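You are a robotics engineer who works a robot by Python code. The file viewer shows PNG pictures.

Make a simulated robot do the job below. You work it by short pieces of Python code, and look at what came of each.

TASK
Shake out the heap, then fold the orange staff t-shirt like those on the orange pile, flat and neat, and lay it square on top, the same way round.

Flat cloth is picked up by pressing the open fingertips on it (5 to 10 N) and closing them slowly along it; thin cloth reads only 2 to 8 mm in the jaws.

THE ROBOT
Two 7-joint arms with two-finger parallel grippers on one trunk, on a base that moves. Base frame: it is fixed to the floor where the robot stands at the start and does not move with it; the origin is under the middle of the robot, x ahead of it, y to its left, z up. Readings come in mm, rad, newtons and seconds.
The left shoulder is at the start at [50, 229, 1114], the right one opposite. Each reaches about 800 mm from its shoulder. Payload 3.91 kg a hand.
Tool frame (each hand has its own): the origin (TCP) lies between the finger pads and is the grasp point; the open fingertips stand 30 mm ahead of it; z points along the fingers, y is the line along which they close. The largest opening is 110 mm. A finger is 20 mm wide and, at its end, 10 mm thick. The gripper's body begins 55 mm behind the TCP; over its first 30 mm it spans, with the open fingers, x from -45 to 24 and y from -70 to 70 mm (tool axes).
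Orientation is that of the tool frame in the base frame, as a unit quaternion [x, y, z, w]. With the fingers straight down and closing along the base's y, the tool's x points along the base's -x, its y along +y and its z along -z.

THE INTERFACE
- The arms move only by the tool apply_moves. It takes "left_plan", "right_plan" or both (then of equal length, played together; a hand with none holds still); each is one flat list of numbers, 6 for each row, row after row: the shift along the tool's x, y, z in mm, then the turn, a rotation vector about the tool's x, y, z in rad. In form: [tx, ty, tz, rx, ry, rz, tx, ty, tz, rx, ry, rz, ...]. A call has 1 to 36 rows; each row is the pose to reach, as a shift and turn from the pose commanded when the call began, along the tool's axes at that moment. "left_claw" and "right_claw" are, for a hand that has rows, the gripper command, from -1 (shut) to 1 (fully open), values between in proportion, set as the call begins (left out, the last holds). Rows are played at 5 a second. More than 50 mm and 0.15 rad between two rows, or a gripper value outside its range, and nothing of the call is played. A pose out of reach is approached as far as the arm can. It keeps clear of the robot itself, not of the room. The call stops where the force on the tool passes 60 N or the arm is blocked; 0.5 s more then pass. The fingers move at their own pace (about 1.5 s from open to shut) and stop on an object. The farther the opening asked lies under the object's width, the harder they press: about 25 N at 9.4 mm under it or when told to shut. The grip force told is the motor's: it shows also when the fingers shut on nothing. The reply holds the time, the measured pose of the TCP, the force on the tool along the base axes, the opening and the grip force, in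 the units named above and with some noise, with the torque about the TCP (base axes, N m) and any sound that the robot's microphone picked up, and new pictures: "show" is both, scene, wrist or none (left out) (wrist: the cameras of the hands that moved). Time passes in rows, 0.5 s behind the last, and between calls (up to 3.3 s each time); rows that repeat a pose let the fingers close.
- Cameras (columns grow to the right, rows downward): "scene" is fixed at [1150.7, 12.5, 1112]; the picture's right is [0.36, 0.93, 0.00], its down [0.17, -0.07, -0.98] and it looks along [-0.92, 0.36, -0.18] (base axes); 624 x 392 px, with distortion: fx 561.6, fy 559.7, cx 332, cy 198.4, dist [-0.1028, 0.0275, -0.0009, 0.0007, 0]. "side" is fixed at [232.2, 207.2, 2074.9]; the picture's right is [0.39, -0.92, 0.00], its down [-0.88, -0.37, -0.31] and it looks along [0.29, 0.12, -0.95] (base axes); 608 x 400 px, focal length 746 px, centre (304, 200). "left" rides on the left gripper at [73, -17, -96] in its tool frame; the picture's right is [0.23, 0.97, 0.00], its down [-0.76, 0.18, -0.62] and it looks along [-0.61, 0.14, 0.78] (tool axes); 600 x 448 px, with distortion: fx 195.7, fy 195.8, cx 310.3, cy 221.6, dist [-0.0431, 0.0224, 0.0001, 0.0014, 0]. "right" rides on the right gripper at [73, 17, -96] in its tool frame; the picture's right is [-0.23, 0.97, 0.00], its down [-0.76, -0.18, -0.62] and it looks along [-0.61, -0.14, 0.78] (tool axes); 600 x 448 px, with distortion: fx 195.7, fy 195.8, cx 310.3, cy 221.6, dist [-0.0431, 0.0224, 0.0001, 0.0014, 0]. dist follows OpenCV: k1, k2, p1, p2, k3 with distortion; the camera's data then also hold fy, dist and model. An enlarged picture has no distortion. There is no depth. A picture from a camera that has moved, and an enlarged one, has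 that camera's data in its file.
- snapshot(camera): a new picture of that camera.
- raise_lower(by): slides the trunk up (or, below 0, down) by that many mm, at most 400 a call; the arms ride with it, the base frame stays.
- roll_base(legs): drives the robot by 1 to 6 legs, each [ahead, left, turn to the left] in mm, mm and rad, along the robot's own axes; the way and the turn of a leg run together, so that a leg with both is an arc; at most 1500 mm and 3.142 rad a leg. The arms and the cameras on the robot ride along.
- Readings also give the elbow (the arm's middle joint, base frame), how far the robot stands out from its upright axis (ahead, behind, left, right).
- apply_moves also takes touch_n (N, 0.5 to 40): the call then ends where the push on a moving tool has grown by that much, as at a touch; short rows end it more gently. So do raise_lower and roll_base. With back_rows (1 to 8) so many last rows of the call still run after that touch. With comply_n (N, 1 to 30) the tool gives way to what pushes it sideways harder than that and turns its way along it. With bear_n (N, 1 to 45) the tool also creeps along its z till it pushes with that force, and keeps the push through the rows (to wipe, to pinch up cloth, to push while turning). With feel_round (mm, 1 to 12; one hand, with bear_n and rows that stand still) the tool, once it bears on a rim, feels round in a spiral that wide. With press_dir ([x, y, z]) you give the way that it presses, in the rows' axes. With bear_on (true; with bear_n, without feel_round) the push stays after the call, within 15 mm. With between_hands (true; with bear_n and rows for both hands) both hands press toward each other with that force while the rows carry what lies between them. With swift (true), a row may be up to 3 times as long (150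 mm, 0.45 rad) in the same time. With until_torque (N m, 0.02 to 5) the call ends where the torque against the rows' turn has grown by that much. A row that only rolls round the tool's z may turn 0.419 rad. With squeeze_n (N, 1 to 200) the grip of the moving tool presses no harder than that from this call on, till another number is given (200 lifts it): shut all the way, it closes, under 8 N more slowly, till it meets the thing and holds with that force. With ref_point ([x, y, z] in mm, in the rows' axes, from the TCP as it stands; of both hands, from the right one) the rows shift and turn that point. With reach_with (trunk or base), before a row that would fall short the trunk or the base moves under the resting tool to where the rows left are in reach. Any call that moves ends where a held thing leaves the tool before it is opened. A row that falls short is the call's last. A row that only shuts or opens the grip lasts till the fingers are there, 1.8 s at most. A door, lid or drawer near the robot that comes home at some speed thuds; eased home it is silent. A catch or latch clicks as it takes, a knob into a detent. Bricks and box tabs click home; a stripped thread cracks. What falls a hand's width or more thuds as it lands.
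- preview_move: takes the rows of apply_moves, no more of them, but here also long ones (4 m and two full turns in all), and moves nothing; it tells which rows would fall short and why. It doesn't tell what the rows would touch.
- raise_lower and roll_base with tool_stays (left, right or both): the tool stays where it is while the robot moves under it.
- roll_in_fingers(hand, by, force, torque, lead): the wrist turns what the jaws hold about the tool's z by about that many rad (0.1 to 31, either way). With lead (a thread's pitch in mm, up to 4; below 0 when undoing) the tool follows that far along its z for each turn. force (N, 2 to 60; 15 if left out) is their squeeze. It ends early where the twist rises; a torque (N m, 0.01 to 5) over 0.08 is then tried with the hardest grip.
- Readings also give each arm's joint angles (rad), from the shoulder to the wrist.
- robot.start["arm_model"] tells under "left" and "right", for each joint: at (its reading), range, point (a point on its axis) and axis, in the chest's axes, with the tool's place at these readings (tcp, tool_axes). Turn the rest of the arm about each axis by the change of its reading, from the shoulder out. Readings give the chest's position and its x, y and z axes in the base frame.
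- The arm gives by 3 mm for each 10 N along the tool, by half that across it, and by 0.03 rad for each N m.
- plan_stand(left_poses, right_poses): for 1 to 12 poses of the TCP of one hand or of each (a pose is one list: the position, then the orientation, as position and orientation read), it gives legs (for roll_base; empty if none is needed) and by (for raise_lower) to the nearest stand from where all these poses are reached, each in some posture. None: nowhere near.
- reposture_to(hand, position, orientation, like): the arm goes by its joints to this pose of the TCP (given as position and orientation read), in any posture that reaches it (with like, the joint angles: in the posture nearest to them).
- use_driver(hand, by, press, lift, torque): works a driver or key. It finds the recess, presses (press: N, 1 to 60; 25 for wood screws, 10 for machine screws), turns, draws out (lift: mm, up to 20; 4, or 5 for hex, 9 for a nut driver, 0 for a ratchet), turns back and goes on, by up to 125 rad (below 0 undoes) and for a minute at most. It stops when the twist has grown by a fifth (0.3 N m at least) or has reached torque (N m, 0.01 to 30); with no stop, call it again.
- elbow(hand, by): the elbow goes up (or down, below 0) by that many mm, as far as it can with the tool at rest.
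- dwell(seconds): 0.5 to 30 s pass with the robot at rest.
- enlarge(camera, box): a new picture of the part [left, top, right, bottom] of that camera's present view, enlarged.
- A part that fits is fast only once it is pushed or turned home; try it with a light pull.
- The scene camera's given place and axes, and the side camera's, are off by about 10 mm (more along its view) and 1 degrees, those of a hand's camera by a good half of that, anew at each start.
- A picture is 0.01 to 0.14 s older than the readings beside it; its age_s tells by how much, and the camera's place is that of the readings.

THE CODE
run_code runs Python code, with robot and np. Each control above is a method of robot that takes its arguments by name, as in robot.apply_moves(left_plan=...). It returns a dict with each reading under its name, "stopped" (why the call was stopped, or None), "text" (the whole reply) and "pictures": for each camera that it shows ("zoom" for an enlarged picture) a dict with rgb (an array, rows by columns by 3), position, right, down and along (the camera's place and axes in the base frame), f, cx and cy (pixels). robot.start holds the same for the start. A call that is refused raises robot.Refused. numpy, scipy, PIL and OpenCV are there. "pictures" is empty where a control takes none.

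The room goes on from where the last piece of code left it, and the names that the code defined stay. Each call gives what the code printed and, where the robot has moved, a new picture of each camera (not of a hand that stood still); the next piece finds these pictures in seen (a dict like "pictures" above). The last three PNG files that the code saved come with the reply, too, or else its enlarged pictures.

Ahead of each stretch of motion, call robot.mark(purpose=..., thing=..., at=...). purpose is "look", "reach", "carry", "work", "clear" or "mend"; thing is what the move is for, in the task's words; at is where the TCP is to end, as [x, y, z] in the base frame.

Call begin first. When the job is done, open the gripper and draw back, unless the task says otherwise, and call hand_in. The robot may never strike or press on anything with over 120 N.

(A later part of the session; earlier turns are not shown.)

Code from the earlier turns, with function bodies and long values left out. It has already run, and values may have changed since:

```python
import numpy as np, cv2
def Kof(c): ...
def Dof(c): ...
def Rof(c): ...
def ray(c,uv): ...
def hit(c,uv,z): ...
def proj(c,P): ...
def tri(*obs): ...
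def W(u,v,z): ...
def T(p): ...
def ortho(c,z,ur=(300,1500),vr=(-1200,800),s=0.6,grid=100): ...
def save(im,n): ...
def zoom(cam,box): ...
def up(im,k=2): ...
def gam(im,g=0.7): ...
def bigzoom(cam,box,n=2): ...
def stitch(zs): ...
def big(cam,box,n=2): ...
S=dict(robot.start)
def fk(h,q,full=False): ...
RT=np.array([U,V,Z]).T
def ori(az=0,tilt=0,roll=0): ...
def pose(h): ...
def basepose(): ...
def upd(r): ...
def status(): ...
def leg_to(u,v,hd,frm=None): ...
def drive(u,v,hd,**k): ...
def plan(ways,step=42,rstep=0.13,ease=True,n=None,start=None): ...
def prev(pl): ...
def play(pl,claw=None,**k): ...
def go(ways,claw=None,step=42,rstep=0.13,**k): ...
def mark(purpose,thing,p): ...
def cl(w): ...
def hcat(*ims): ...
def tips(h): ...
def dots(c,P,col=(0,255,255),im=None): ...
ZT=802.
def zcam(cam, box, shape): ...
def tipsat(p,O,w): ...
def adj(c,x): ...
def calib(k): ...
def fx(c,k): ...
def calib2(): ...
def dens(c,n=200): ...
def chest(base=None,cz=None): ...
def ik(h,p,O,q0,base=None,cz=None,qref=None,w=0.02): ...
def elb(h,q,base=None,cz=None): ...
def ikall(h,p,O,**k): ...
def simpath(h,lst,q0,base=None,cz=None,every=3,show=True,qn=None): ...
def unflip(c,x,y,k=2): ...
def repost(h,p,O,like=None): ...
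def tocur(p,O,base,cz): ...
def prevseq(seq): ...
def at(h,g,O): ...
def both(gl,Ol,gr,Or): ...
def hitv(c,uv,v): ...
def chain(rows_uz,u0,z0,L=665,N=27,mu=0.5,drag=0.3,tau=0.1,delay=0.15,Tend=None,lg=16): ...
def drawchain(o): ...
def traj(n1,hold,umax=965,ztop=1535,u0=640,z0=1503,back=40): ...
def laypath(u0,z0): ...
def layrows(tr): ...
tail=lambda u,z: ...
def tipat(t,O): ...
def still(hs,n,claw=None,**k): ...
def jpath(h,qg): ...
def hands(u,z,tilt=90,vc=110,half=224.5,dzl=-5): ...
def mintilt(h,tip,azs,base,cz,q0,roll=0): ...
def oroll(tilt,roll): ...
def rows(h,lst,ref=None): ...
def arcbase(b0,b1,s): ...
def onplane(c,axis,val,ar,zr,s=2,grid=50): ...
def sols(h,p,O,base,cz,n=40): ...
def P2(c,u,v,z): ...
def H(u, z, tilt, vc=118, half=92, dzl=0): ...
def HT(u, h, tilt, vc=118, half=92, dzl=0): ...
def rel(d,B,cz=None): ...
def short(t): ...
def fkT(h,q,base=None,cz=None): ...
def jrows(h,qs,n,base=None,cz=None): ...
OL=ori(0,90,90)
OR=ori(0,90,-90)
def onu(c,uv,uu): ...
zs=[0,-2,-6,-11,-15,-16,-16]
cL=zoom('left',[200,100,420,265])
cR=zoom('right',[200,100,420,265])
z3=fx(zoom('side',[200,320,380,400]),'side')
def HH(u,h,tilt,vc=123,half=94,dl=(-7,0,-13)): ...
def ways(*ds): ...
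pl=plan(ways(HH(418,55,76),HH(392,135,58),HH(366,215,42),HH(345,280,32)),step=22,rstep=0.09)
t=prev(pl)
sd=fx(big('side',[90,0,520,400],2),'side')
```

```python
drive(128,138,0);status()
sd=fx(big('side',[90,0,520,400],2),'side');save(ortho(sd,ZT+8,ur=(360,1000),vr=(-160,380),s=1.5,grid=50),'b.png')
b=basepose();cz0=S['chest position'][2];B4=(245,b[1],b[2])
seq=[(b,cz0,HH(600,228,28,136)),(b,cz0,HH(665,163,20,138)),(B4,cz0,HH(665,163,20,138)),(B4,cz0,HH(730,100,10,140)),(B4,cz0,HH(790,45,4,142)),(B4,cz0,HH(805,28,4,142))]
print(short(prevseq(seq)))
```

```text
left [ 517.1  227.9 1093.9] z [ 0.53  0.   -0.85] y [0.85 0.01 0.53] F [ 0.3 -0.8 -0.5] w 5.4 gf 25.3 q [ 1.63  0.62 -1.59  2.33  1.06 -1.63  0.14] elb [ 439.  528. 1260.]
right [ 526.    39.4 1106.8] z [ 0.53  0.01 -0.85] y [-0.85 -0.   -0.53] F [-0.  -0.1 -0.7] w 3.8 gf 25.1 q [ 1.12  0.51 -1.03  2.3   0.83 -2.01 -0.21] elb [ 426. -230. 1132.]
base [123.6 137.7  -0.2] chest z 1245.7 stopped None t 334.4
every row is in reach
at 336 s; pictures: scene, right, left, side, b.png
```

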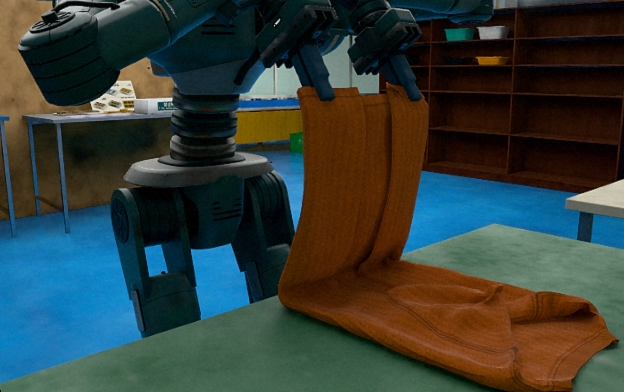

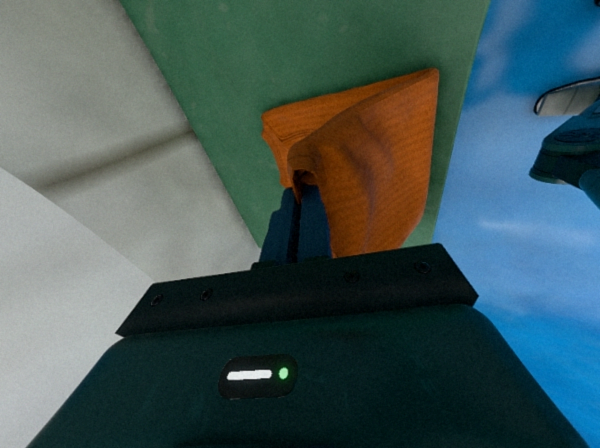

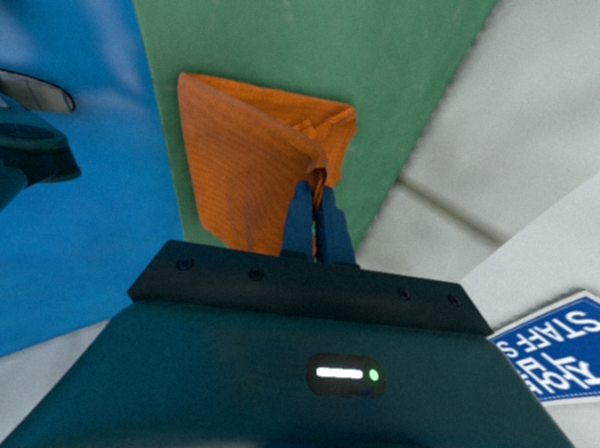

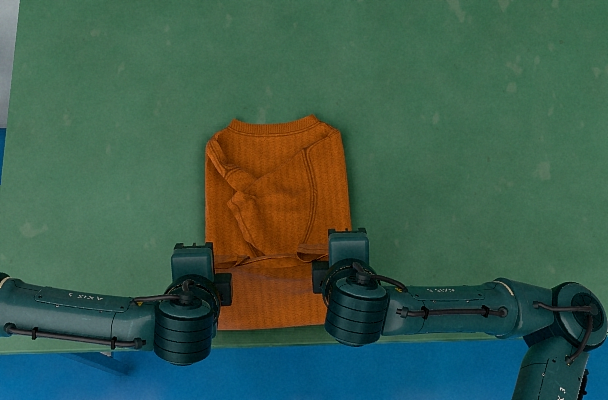

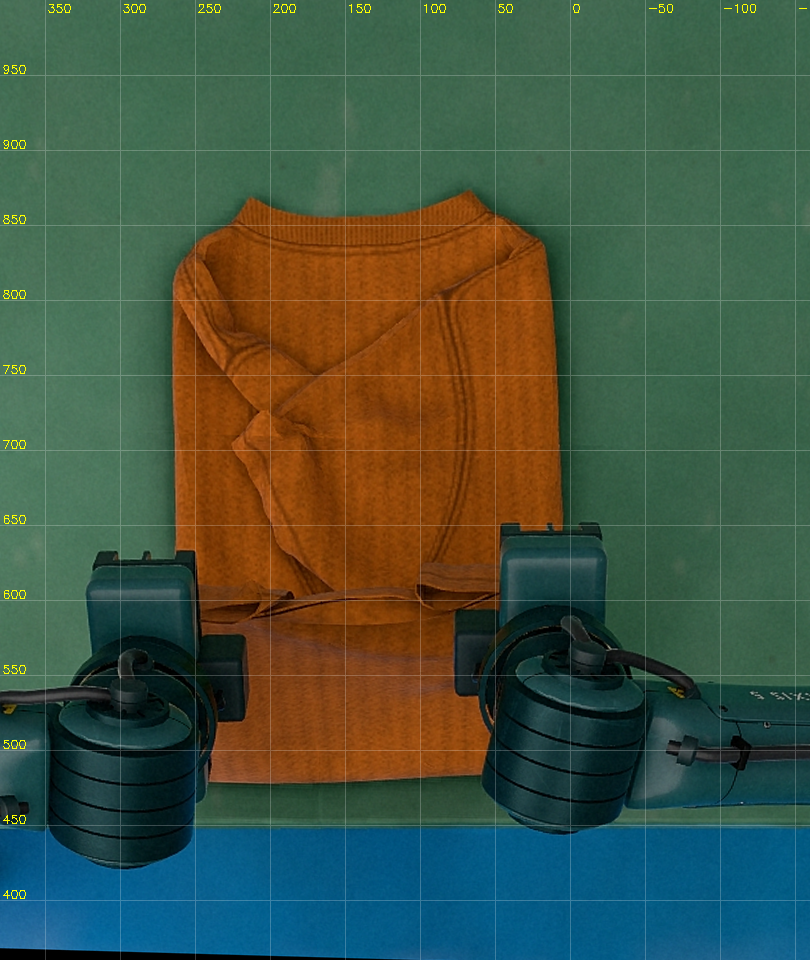

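```python
DL=(-5,0,-9)
pl=plan(ways(HH(618,232,27,136,dl=DL),HH(680,162,20,138,dl=DL)),step=24);t=prev(pl);print(t);assert 'every row' in t
play(pl)
b=basepose()
drive(250,b[1],0,tool_stays='both');status()
pl=plan(ways(HH(742,96,10,140,dl=DL),HH(785,52,4,142,dl=DL),HH(797,40,2,142,dl=DL)),step=18);t=prev(pl);print(t)
if 'every row' in t: play(pl);status()
sd=fx(big('side',[90,0,520,400],2),'side');save(ortho(sd,ZT+15,ur=(440,1000),vr=(-160,400),s=1.6,grid=50),'b.png')
sc=fx(zoom('scene',[260,170,624,392]),'scene');save(gam(sc['rgb']),'a.png')
```

```text
every row is in reach
left [665.1 233.4 983.6] z [ 0.34  0.   -0.94] y [0.94 0.01 0.34] F [ 0.1 -0.6 -0.2] w 5.4 gf 24.8 q [ 1.41  0.62 -1.69  2.1   1.   -1.44 -0.02] elb [ 560.  529. 1202.]
right [670.4  44.4 991.8] z [ 0.34 -0.   -0.94] y [-0.94 -0.   -0.34] F [ 0.3  0.2 -0.7] w 3.8 gf 25.0 q [ 1.03  0.56 -1.24  2.08  0.83 -1.73 -0.24] elb [ 536. -241. 1111.]
base [ 2.489e+02  1.335e+02 -2.000e-01] chest z 1246.0 stopped None t 341.7
every row is in reach
left [790.5 235.5 863.7] z [ 0.03  0.   -1.  ] y [1.   0.   0.03] F [ 0.1 -0.8  0. ] w 5.4 gf 25.1 q [ 1.24  0.31 -1.65  1.13  1.32 -1.25 -0.7 ] elb [ 584.  440. 1145.]
right [795.4  48.3 872.9] z [ 0.03  0.   -1.  ] y [-1.   -0.01 -0.03] F [-0.1  0.  -0.3] w 3.8 gf 25.1 q [ 1.04  0.25 -1.24  1.1   1.01 -1.46 -0.79] elb [ 566. -150. 1097.]
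base [ 2.488e+02  1.336e+02 -2.000e-01] chest z 1246.0 stopped None t 345.2
at 346 s; pictures: scene, right, left, side, b.png, a.png
```

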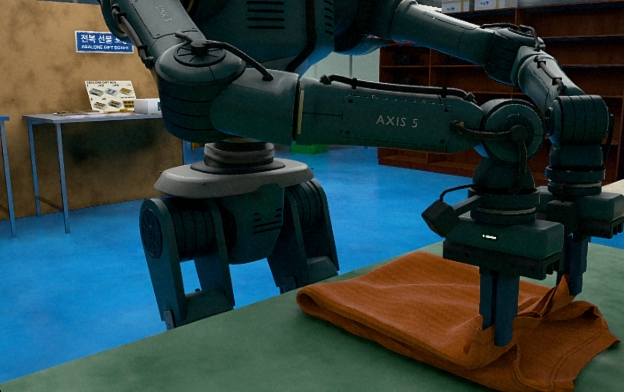

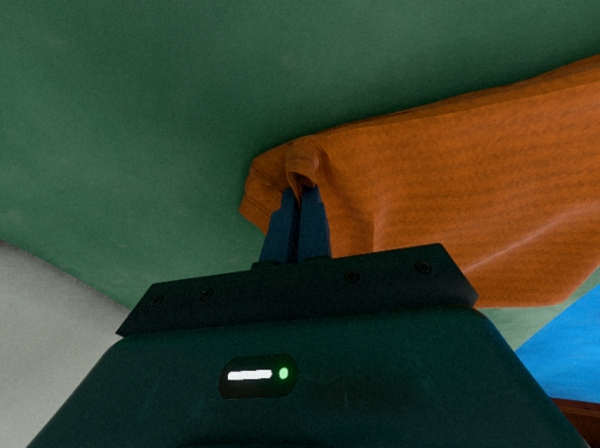

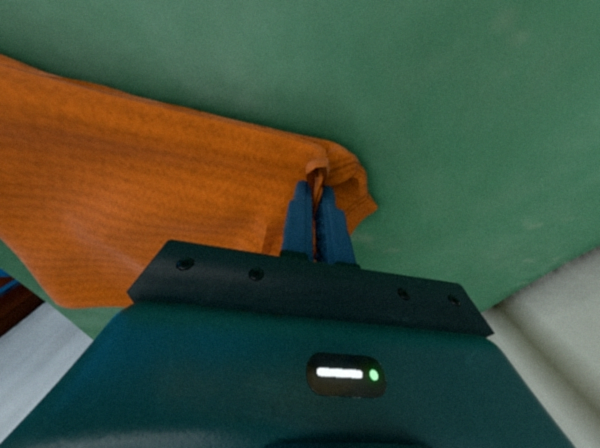

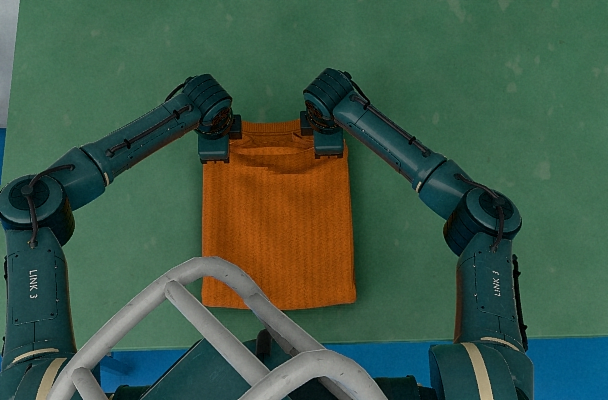

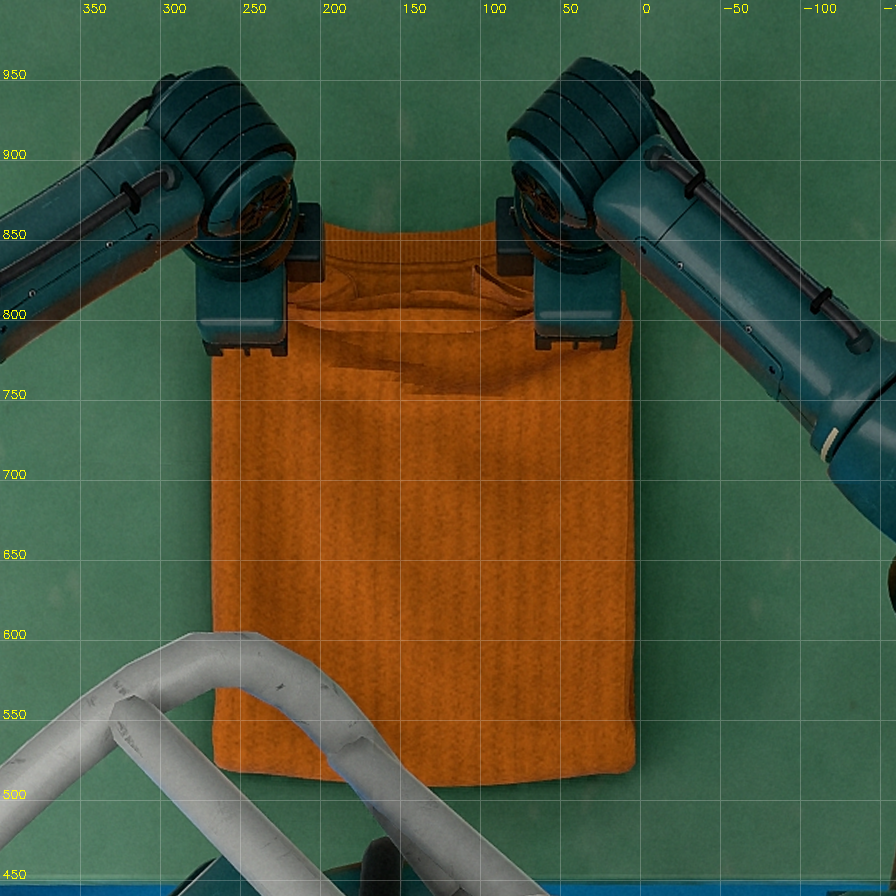

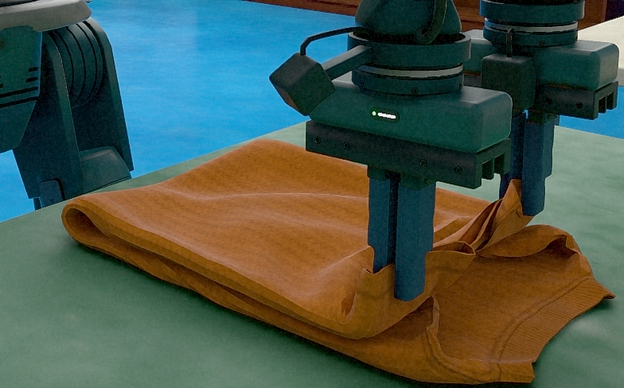

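```python
b=basepose();cz0=S['chest position'][2]
for ub in(249,270,285):
  for cz in(1246,1170,1110):
    out=[]
    for tl in(-8,-14,-20):
        seq=[((ub,b[1],0),cz,HH(810,60,0,140,88,DL)),((ub,b[1],0),cz,HH(828,5,tl,140,88,DL))]
        out.append('ok' if 'every row' in prevseq(seq) else 'no')
    print(ub,cz,out)
```

```text
249 1246 ['no', 'no', 'no']
249 1170 ['ok', 'no', 'no']
249 1110 ['ok', 'ok', 'no']
270 1246 ['ok', 'no', 'no']
270 1170 ['ok', 'ok', 'no']
270 1110 ['ok', 'ok', 'ok']
285 1246 ['ok', 'ok', 'no']
285 1170 ['ok', 'ok', 'ok']
285 1110 ['ok', 'ok', 'ok']
at 346 s; pictures: scene, side
```

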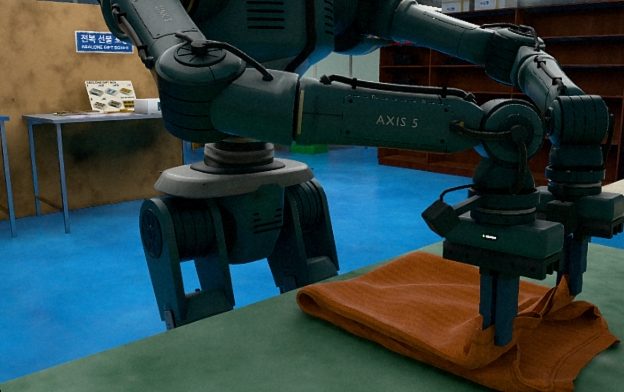

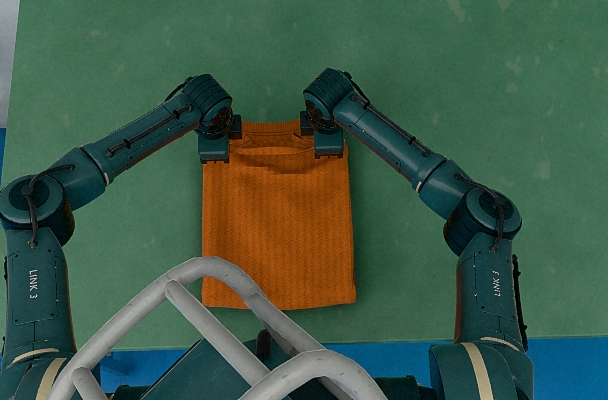

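```python
pl=plan(ways(HH(803,33,0,141,dl=DL)),step=5);t=prev(pl);print(t);assert 'every row' in t
play(pl)
pu=plan(ways(HH(803,60,-2,141,dl=DL),HH(790,125,-8,141,90,dl=DL)),step=25)
pl={h:[pose(h)]*5+pu[h] for h in pu};t=prev(pl);print(t);assert 'every row' in t
mark('clear','orange staff t-shirt',pl['right'][-1][0])
play(pl,claw={'left':cl(64),'right':cl(64)});status()
sd=fx(big('side',[90,0,520,400],2),'side');save(ortho(sd,ZT+15,ur=(440,1000),vr=(-160,400),s=1.6,grid=50),'b.png')
sc=fx(zoom('scene',[400,250,624,392]),'scene');save(gam(sc['rgb']),'a.png')
cs={h:robot.snapshot(camera=h)['pictures'][h] for h in('left','right')}
save(hcat(*[gam(ortho(cs[h],ZT+8+(-9 if h=='left' else 0),ur=(720,900),vr=vr,s=3.5,grid=20)) for h,vr in[('left',(140,290)),('right',(-10,140))]]),'c.png')
```

```text
every row is in reach
every row is in reach
left [789.3 230.9 947.3] z [-0.14  0.   -0.99] y [ 0.99 -0.   -0.14] F [ 0.5 -0.6  0. ] w 64.0 gf 0.1 q [ 1.36  0.28 -1.58  1.07  1.53 -1.52 -0.78] elb [ 597.  431. 1183.]
right [794.6  50.4 957. ] z [-0.14 -0.   -0.99] y [-0.99  0.    0.14] F [ 0.3  0.1 -0.5] w 64.3 gf 0.1 q [ 1.18  0.2  -1.16  1.03  1.16 -1.74 -0.83] elb [ 587. -137. 1135.]
base [ 2.488e+02  1.336e+02 -2.000e-01] chest z 1245.6 stopped None t 355.5
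at 356 s; pictures: scene, right, left, side, b.png, a.png, c.png
```

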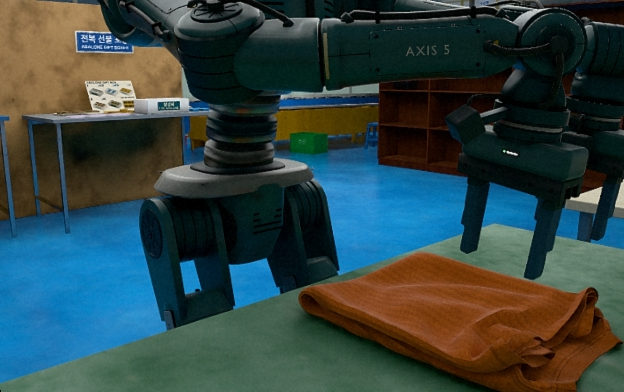

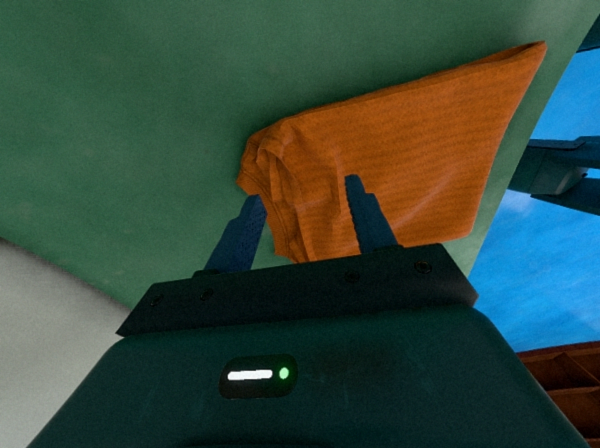

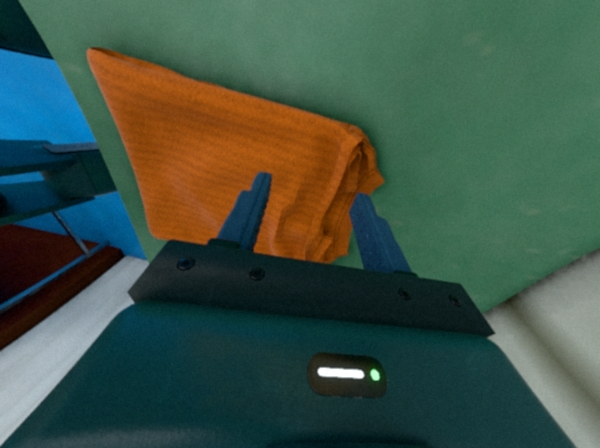

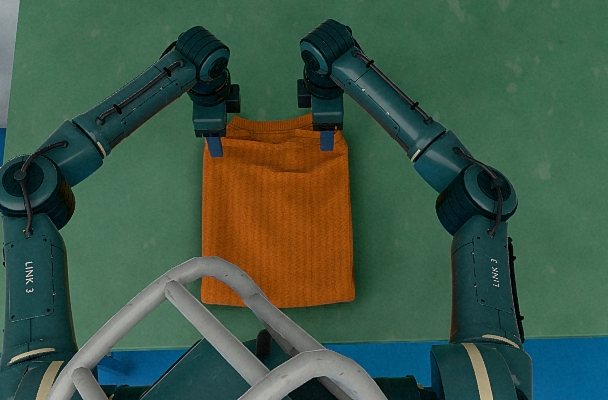

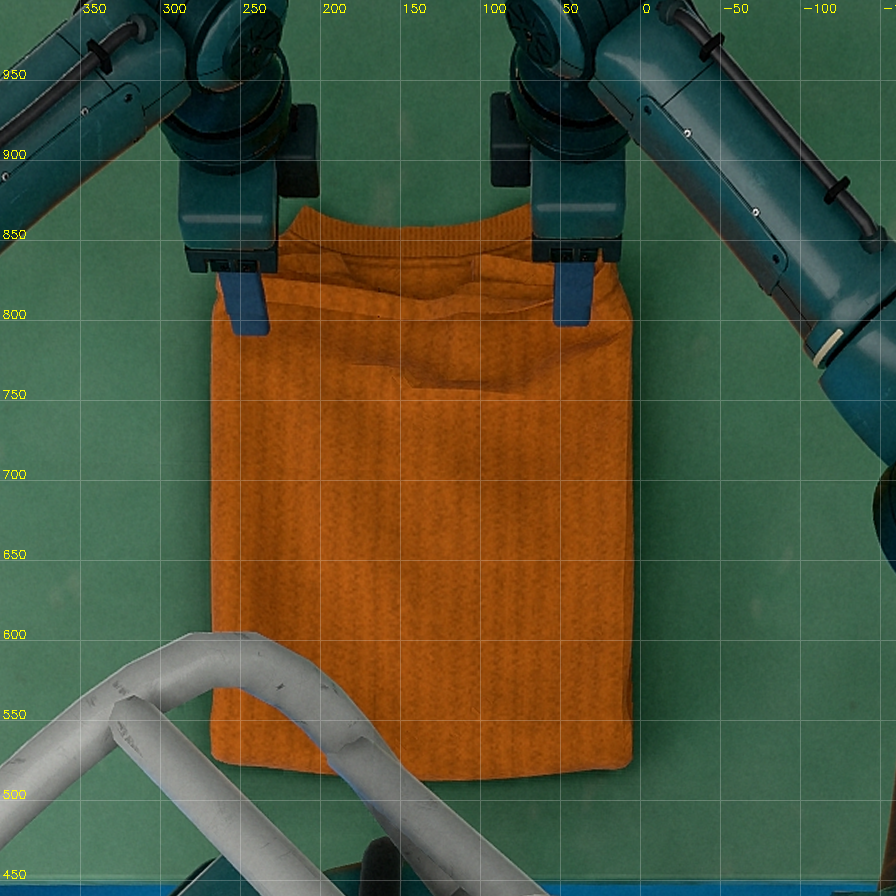

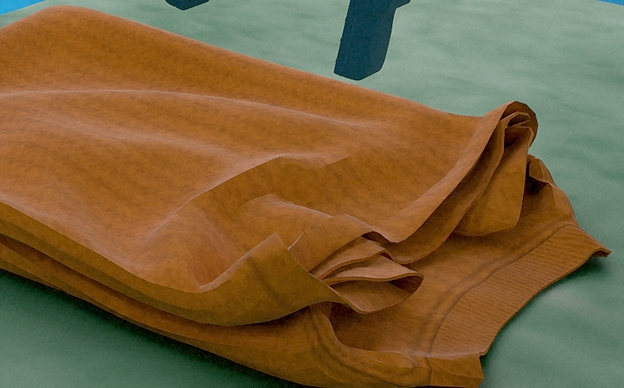

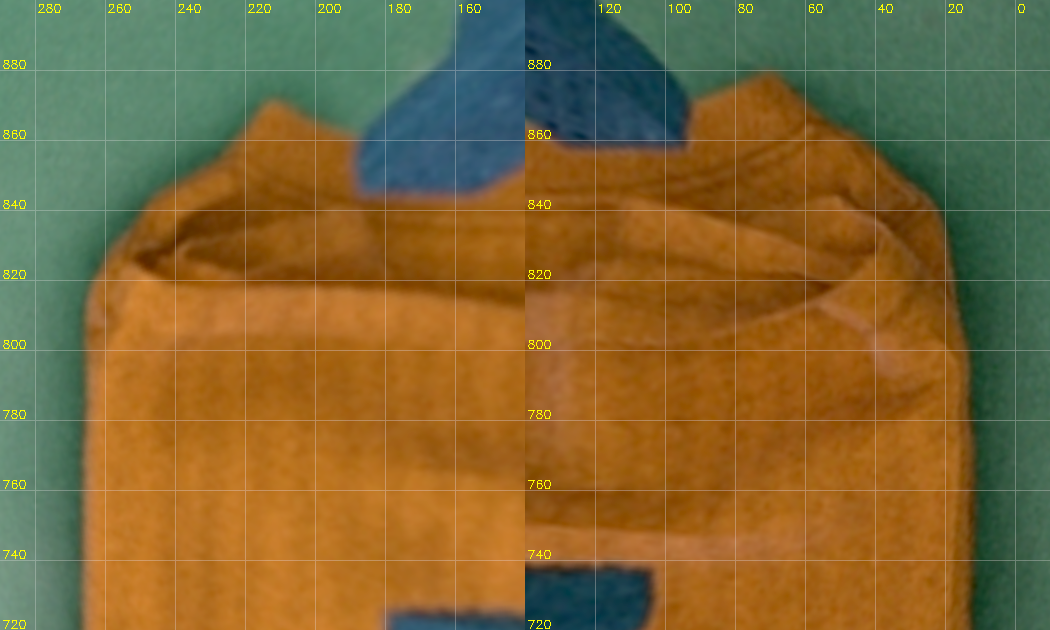

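```python
def PN(h,un,v,hn,a,w):
    # pose from the near finger's inner bottom edge (un,hn), back tilt a (deg), opening w
    O=ori(0,-a,90 if h=='left' else -90);r=np.radians(a)
    return tipat((un+w/2*np.cos(r),v,ZT+hn-w/2*np.sin(r)),O)
mark('reach','folded orange staff t-shirt',PN('right',786,48,12,8,82)[0])
b=basepose();drive(280,b[1],0)
upd(robot.raise_lower(by=-70));status()
pl=plan({'left':[PN('left',784,232,42,9,82)],'right':[PN('right',787,48,44,8,82)]},step=8);t=prev(pl);print(t)
if 'every row' in t: play(pl,claw={'left':cl(82),'right':cl(82)});status()
sc=fx(zoom('scene',[400,250,624,392]),'scene');save(gam(sc['rgb']),'a.png')
cs={h:robot.snapshot(camera=h)['pictures'][h] for h in('left','right')}
save(hcat(*[gam(ortho(cs[h],ZT+8+(-9 if h=='left' else 0),ur=(720,900),vr=vr,s=3.5,grid=20)) for h,vr in[('left',(140,290)),('right',(-10,140))]]),'c.png')
print(tips('left')@RT,tips('right')@RT)
```

```text
left [819.7 232.4 877.7] z [-0.14 -0.   -0.99] y [ 0.99  0.   -0.14] F [ 0.6 -0.2  0.1] w 64.0 gf 0.1 q [ 1.36  0.28 -1.58  1.07  1.53 -1.52 -0.78] elb [ 626.  432. 1113.]
right [825.6  51.9 888.1] z [-0.14 -0.   -0.99] y [-0.99 -0.    0.14] F [ 0.1  0.  -0.3] w 64.3 gf 0.1 q [ 1.18  0.2  -1.16  1.03  1.17 -1.74 -0.82] elb [ 618. -136. 1066.]
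base [2.804e+02 1.330e+02 1.000e-01] chest z 1175.8 stopped None t 358.1
every row is in reach
left [829.3 231.5 866.9] z [-0.15  0.   -0.99] y [ 0.99  0.   -0.15] F [ 0.4 -0.2  0. ] w 82.1 gf 0.2 q [ 1.35  0.23 -1.58  0.97  1.52 -1.52 -0.83] elb [ 629.  418. 1108.]
right [831.2  48.6 868.5] z [-0.14 -0.   -0.99] y [-0.99 -0.    0.14] F [ 0.4  0.1 -0.3] w 82.4 gf 0.1 q [ 1.16  0.19 -1.17  0.97  1.15 -1.7  -0.86] elb [ 617. -132. 1060.]
base [2.804e+02 1.330e+02 1.000e-01] chest z 1175.9 stopped None t 359.2
[[779.24667683 231.54644688 844.19822255]
 [870.2904659  231.57121745 830.29002858]] [[872.76540036  48.46733411 832.34865311]
 [781.26893912  48.38806877 845.23862199]]
at 359 s; pictures: scene, right, left, side, a.png, c.png
```

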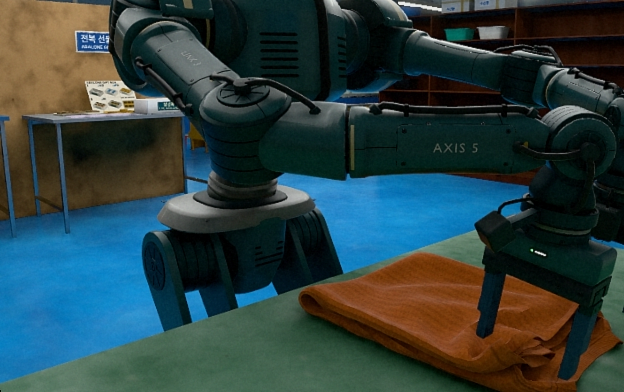

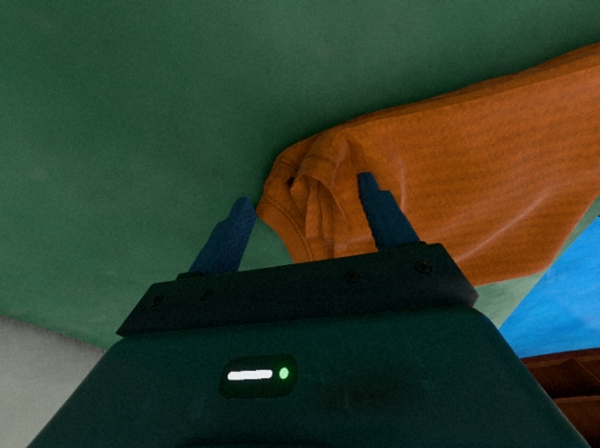

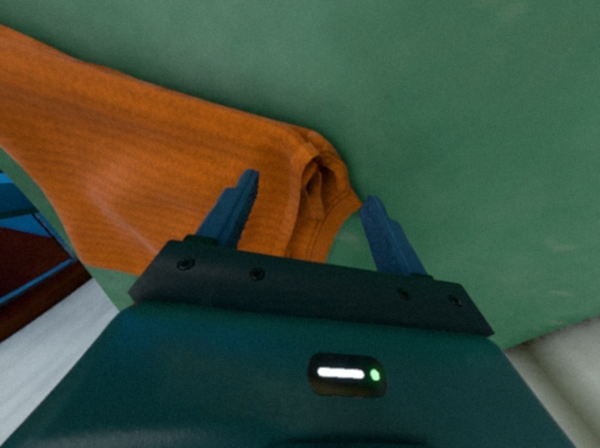

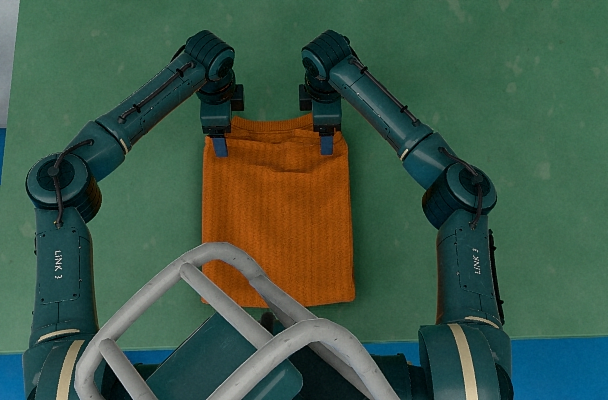

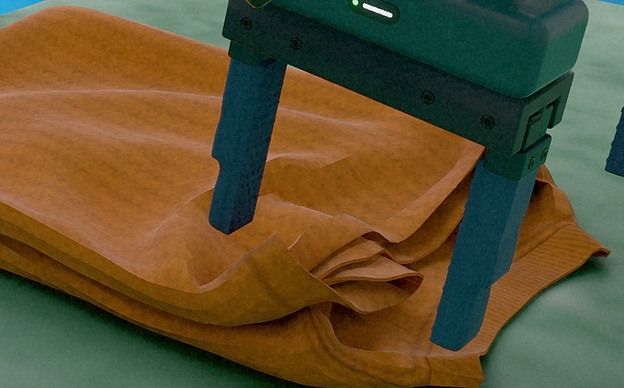

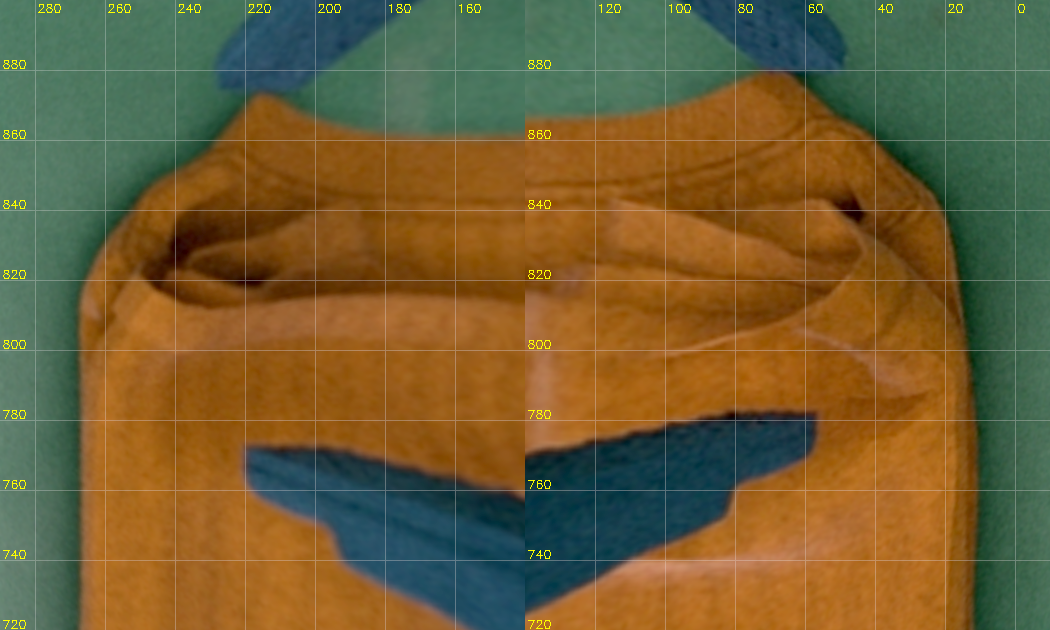

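```python
pl=plan({'left':[PN('left',785,232,3,9,82)],'right':[PN('right',788,48,11,8,82)]},step=5,ease=False)
play(pl,touch_n=2.5);status()
still(['left','right'],2,bear_n=5);status()
def hn(h):
    p,O=pose(h);w=S[h+'_grip_width'];s=1 if h=='left' else -1
    n=p+O@np.array([0,-s*w/2,30]);f=p+O@np.array([0,s*(w/2+10),30])
    return 'near %.1f h %.1f | far %.1f h %.1f'%(n[0],n[2]-ZT,f[0]-10,f[2]-ZT),T(S[h+'_wrist_torque']).round(2)
for h in('left','right'):print(h,hn(h))
sc=fx(zoom('scene',[450,280,624,392]),'scene');save(gam(sc['rgb']),'a.png')
cL=zoom('left',[200,110,420,275]);save(gam(cL['rgb']),'b.png')
cR=zoom('right',[200,110,420,275]);save(gam(cR['rgb']),'c.png')
```

```text
STOP stopped in row 8 (right hand): the force on the tool changed by as much as was asked; the commanded pose now lies on the row's line, as far along as the tool got
left [829.6 232.3 830.6] z [-0.16 -0.   -0.99] y [ 0.99 -0.   -0.16] F [ 0.2 -0.2  0.5] w 82.1 gf 0.1 q [ 1.29  0.2  -1.58  0.89  1.5  -1.46 -0.88] elb [ 625.  407. 1089.]
right [833.4  47.7 839.6] z [-0.14 -0.   -0.99] y [-0.99  0.    0.14] F [-0.1  0.3  0.5] w 82.4 gf 0.0 q [ 1.13  0.16 -1.18  0.9   1.13 -1.64 -0.9 ] elb [ 614. -123. 1051.]
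base [2.804e+02 1.330e+02 1.000e-01] chest z 1175.8 stopped stopped in row 8 (right hand): the force on the tool changed by as much as was asked; the commanded pose now lies on the row's line, as far along as the tool got t 361.5
left [829.4 232.3 828.7] z [-0.15 -0.   -0.99] y [ 0.99 -0.   -0.15] F [0.1 0.9 3.4] w 81.8 gf 0.0 q [ 1.28  0.2  -1.58  0.88  1.49 -1.46 -0.88] elb [ 625.  407. 1088.]
right [833.1  47.8 839.2] z [-0.13  0.   -0.99] y [-0.99  0.    0.13] F [-0.4 -2.6  4.9] w 82.1 gf 0.0 q [ 1.13  0.16 -1.18  0.91  1.12 -1.63 -0.9 ] elb [ 613. -124. 1050.]
base [2.804e+02 1.330e+02 1.000e-01] chest z 1176.0 stopped None t 362.4
left ('near 784.4 h 3.3 | far 865.1 h -10.8', array([0.  , 0.  , 0.03]))
right ('near 788.4 h 12.9 | far 869.7 h 0.7', array([-0.05, -0.15, -0.08]))
at 363 s; pictures: scene, right, left, side, a.png, b.png, c.png
```

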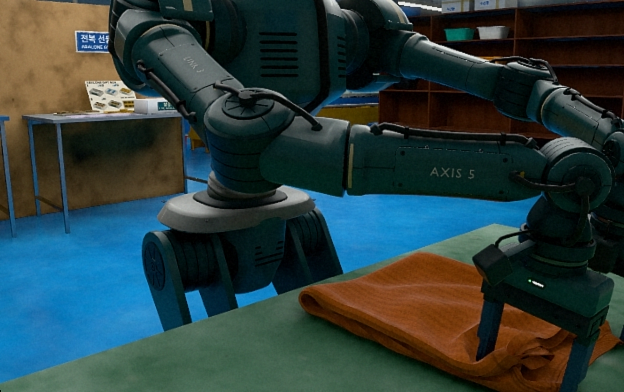

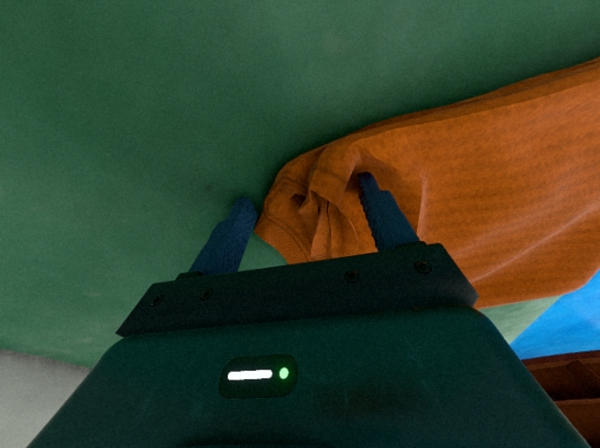

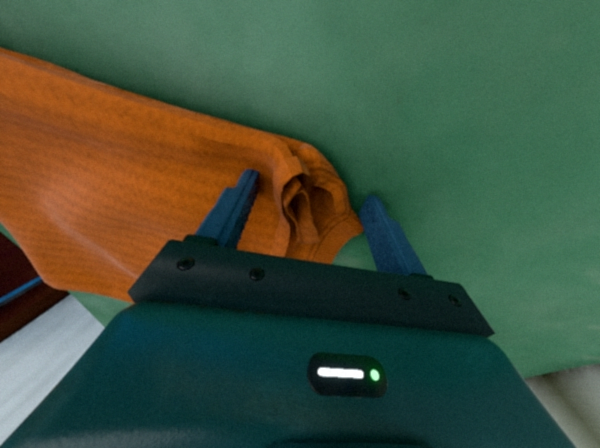

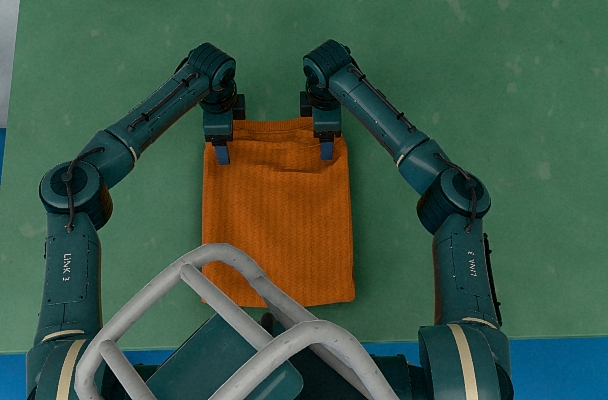

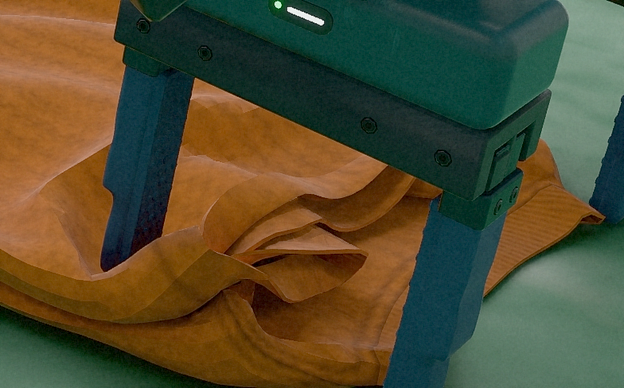

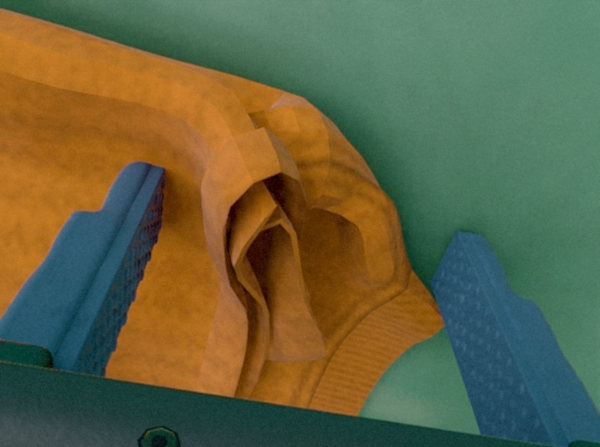

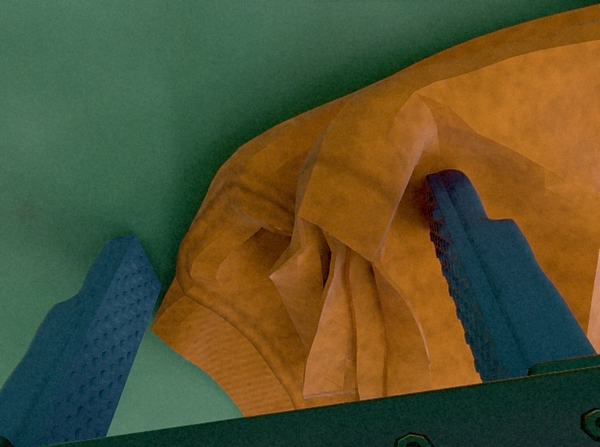

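```python
def step_close(w,unL,unR,aL,aR,last=False):
    tg={'left':PN('left',unL,232.3,3.3,aL,w),'right':PN('right',unR,47.8,12.9,aR,w)}
    pl=plan({h:[tg[h]] for h in tg},n=2,ease=False)
    t=prev(pl);assert 'every row' in t,t
    if last: pl={h:pl[h]+[pl[h][-1]]*2 for h in pl}
    play(pl,claw={h:(-1 if last else cl(w)) for h in pl},bear_n=4.5)
    for h in pl:print(h,S[h+'_grip_width'],S[h+'_gripper_force'],T(S[h+'_contact_force']).round(1),hn(h))
mark('reach','folded orange staff t-shirt',PN('right',799,48,13,19,18)[0])
step_close(62,788,792,11.3,9.8)
step_close(44,791,795,15,13)
sc=fx(zoom('scene',[430,270,624,392]),'scene');save(gam(sc['rgb']),'a.png')
cL=zoom('left',[220,120,400,255]);save(gam(cL['rgb']),'b.png')
cR=zoom('right',[220,120,400,255]);save(gam(cR['rgb']),'c.png')
```

```text
left 60.8 1.0 [ 3.5 -0.   3.7] ('near 790.1 h 3.1 | far 849.5 h -10.9', array([ 0.03, -0.16,  0.04]))
right 62.6 1.4 [3.9 0.6 4.2] ('near 793.6 h 12.7 | far 855.3 h 0.9', array([ 0.02, -0.21, -0.03]))
left 44.8 1.0 [3.7 0.5 3.8] ('near 790.2 h 3.1 | far 833.2 h -11.0', array([ 0.02, -0.1 ,  0.05]))
right 44.8 1.7 [3.8 0.7 3.7] ('near 793.8 h 13.1 | far 837.2 h 0.8', array([-0.  , -0.13, -0.01]))
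at 366 s; pictures: scene, right, left, side, a.png, b.png, c.png
```

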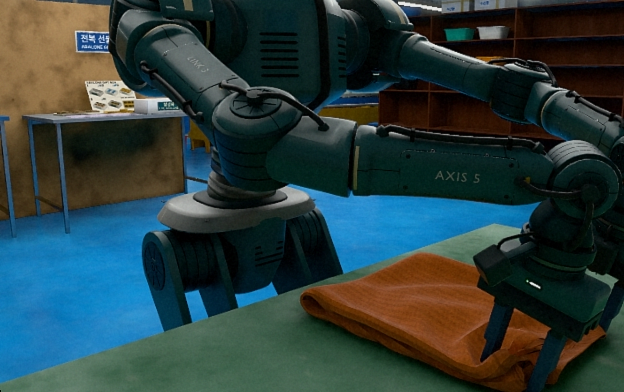

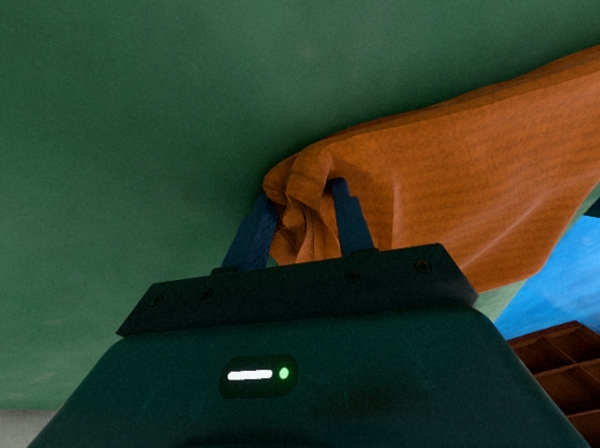

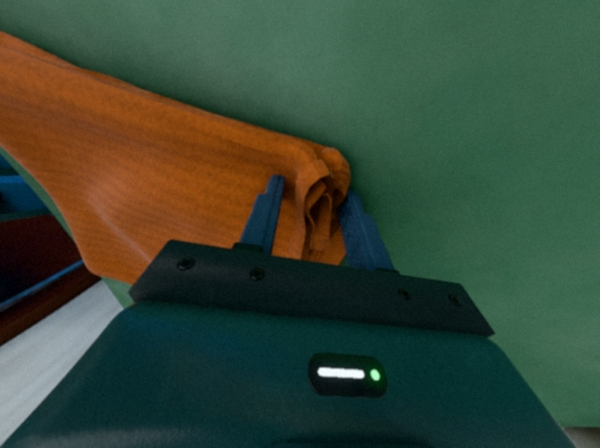

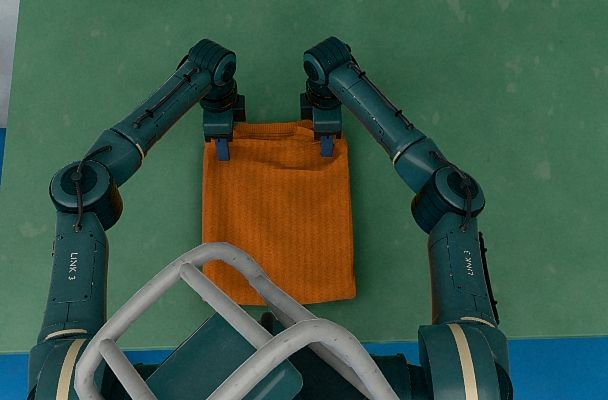

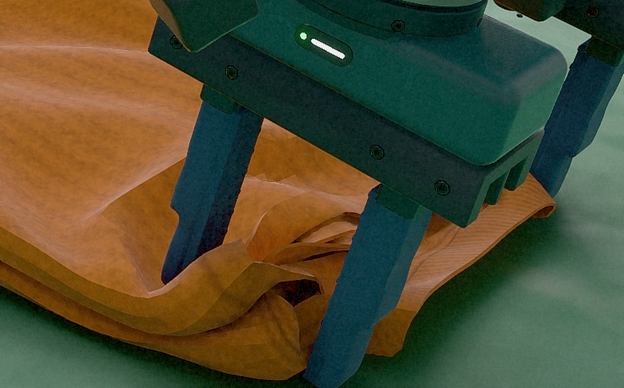

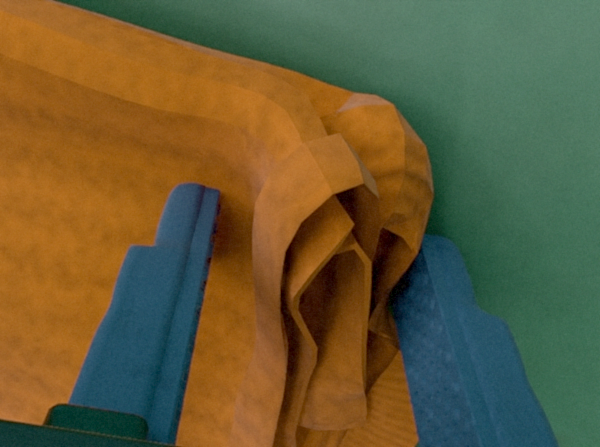

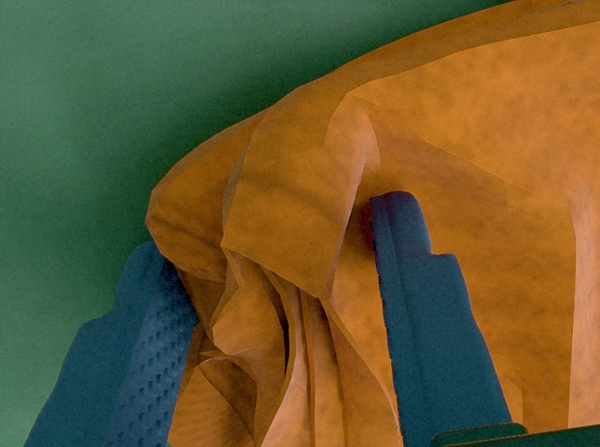

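```python
step_close(29,792,796,19,18.5)
step_close(16,795,799,19.5,19.5,last=True)
sc=fx(zoom('scene',[430,270,624,392]),'scene');save(gam(sc['rgb']),'a.png')
cL=zoom('left',[220,120,400,255]);save(gam(cL['rgb']),'b.png')
cR=zoom('right',[220,120,400,255]);save(gam(cR['rgb']),'c.png')
```

```text
left 29.2 0.8 [ 0.9 -0.3  0.7] ('near 789.8 h 2.1 | far 816.8 h -10.8', array([0.02, 0.05, 0.  ]))
right 28.9 0.6 [1.4 0.8 6.5] ('near 795.3 h 13.7 | far 822.0 h 0.9', array([ 0.02, -0.03, -0.01]))
left 8.4 25.3 [ 0.1 -0.   5.8] ('near 796.6 h 0.5 | far 803.9 h -5.7', array([ 0.01,  0.17, -0.03]))
right 11.3 24.1 [-1.2 -0.1  8.1] ('near 799.0 h 14.0 | far 809.0 h 6.6', array([-0.04,  0.26,  0.05]))
at 371 s; pictures: scene, right, left, side, a.png, b.png, c.png
```

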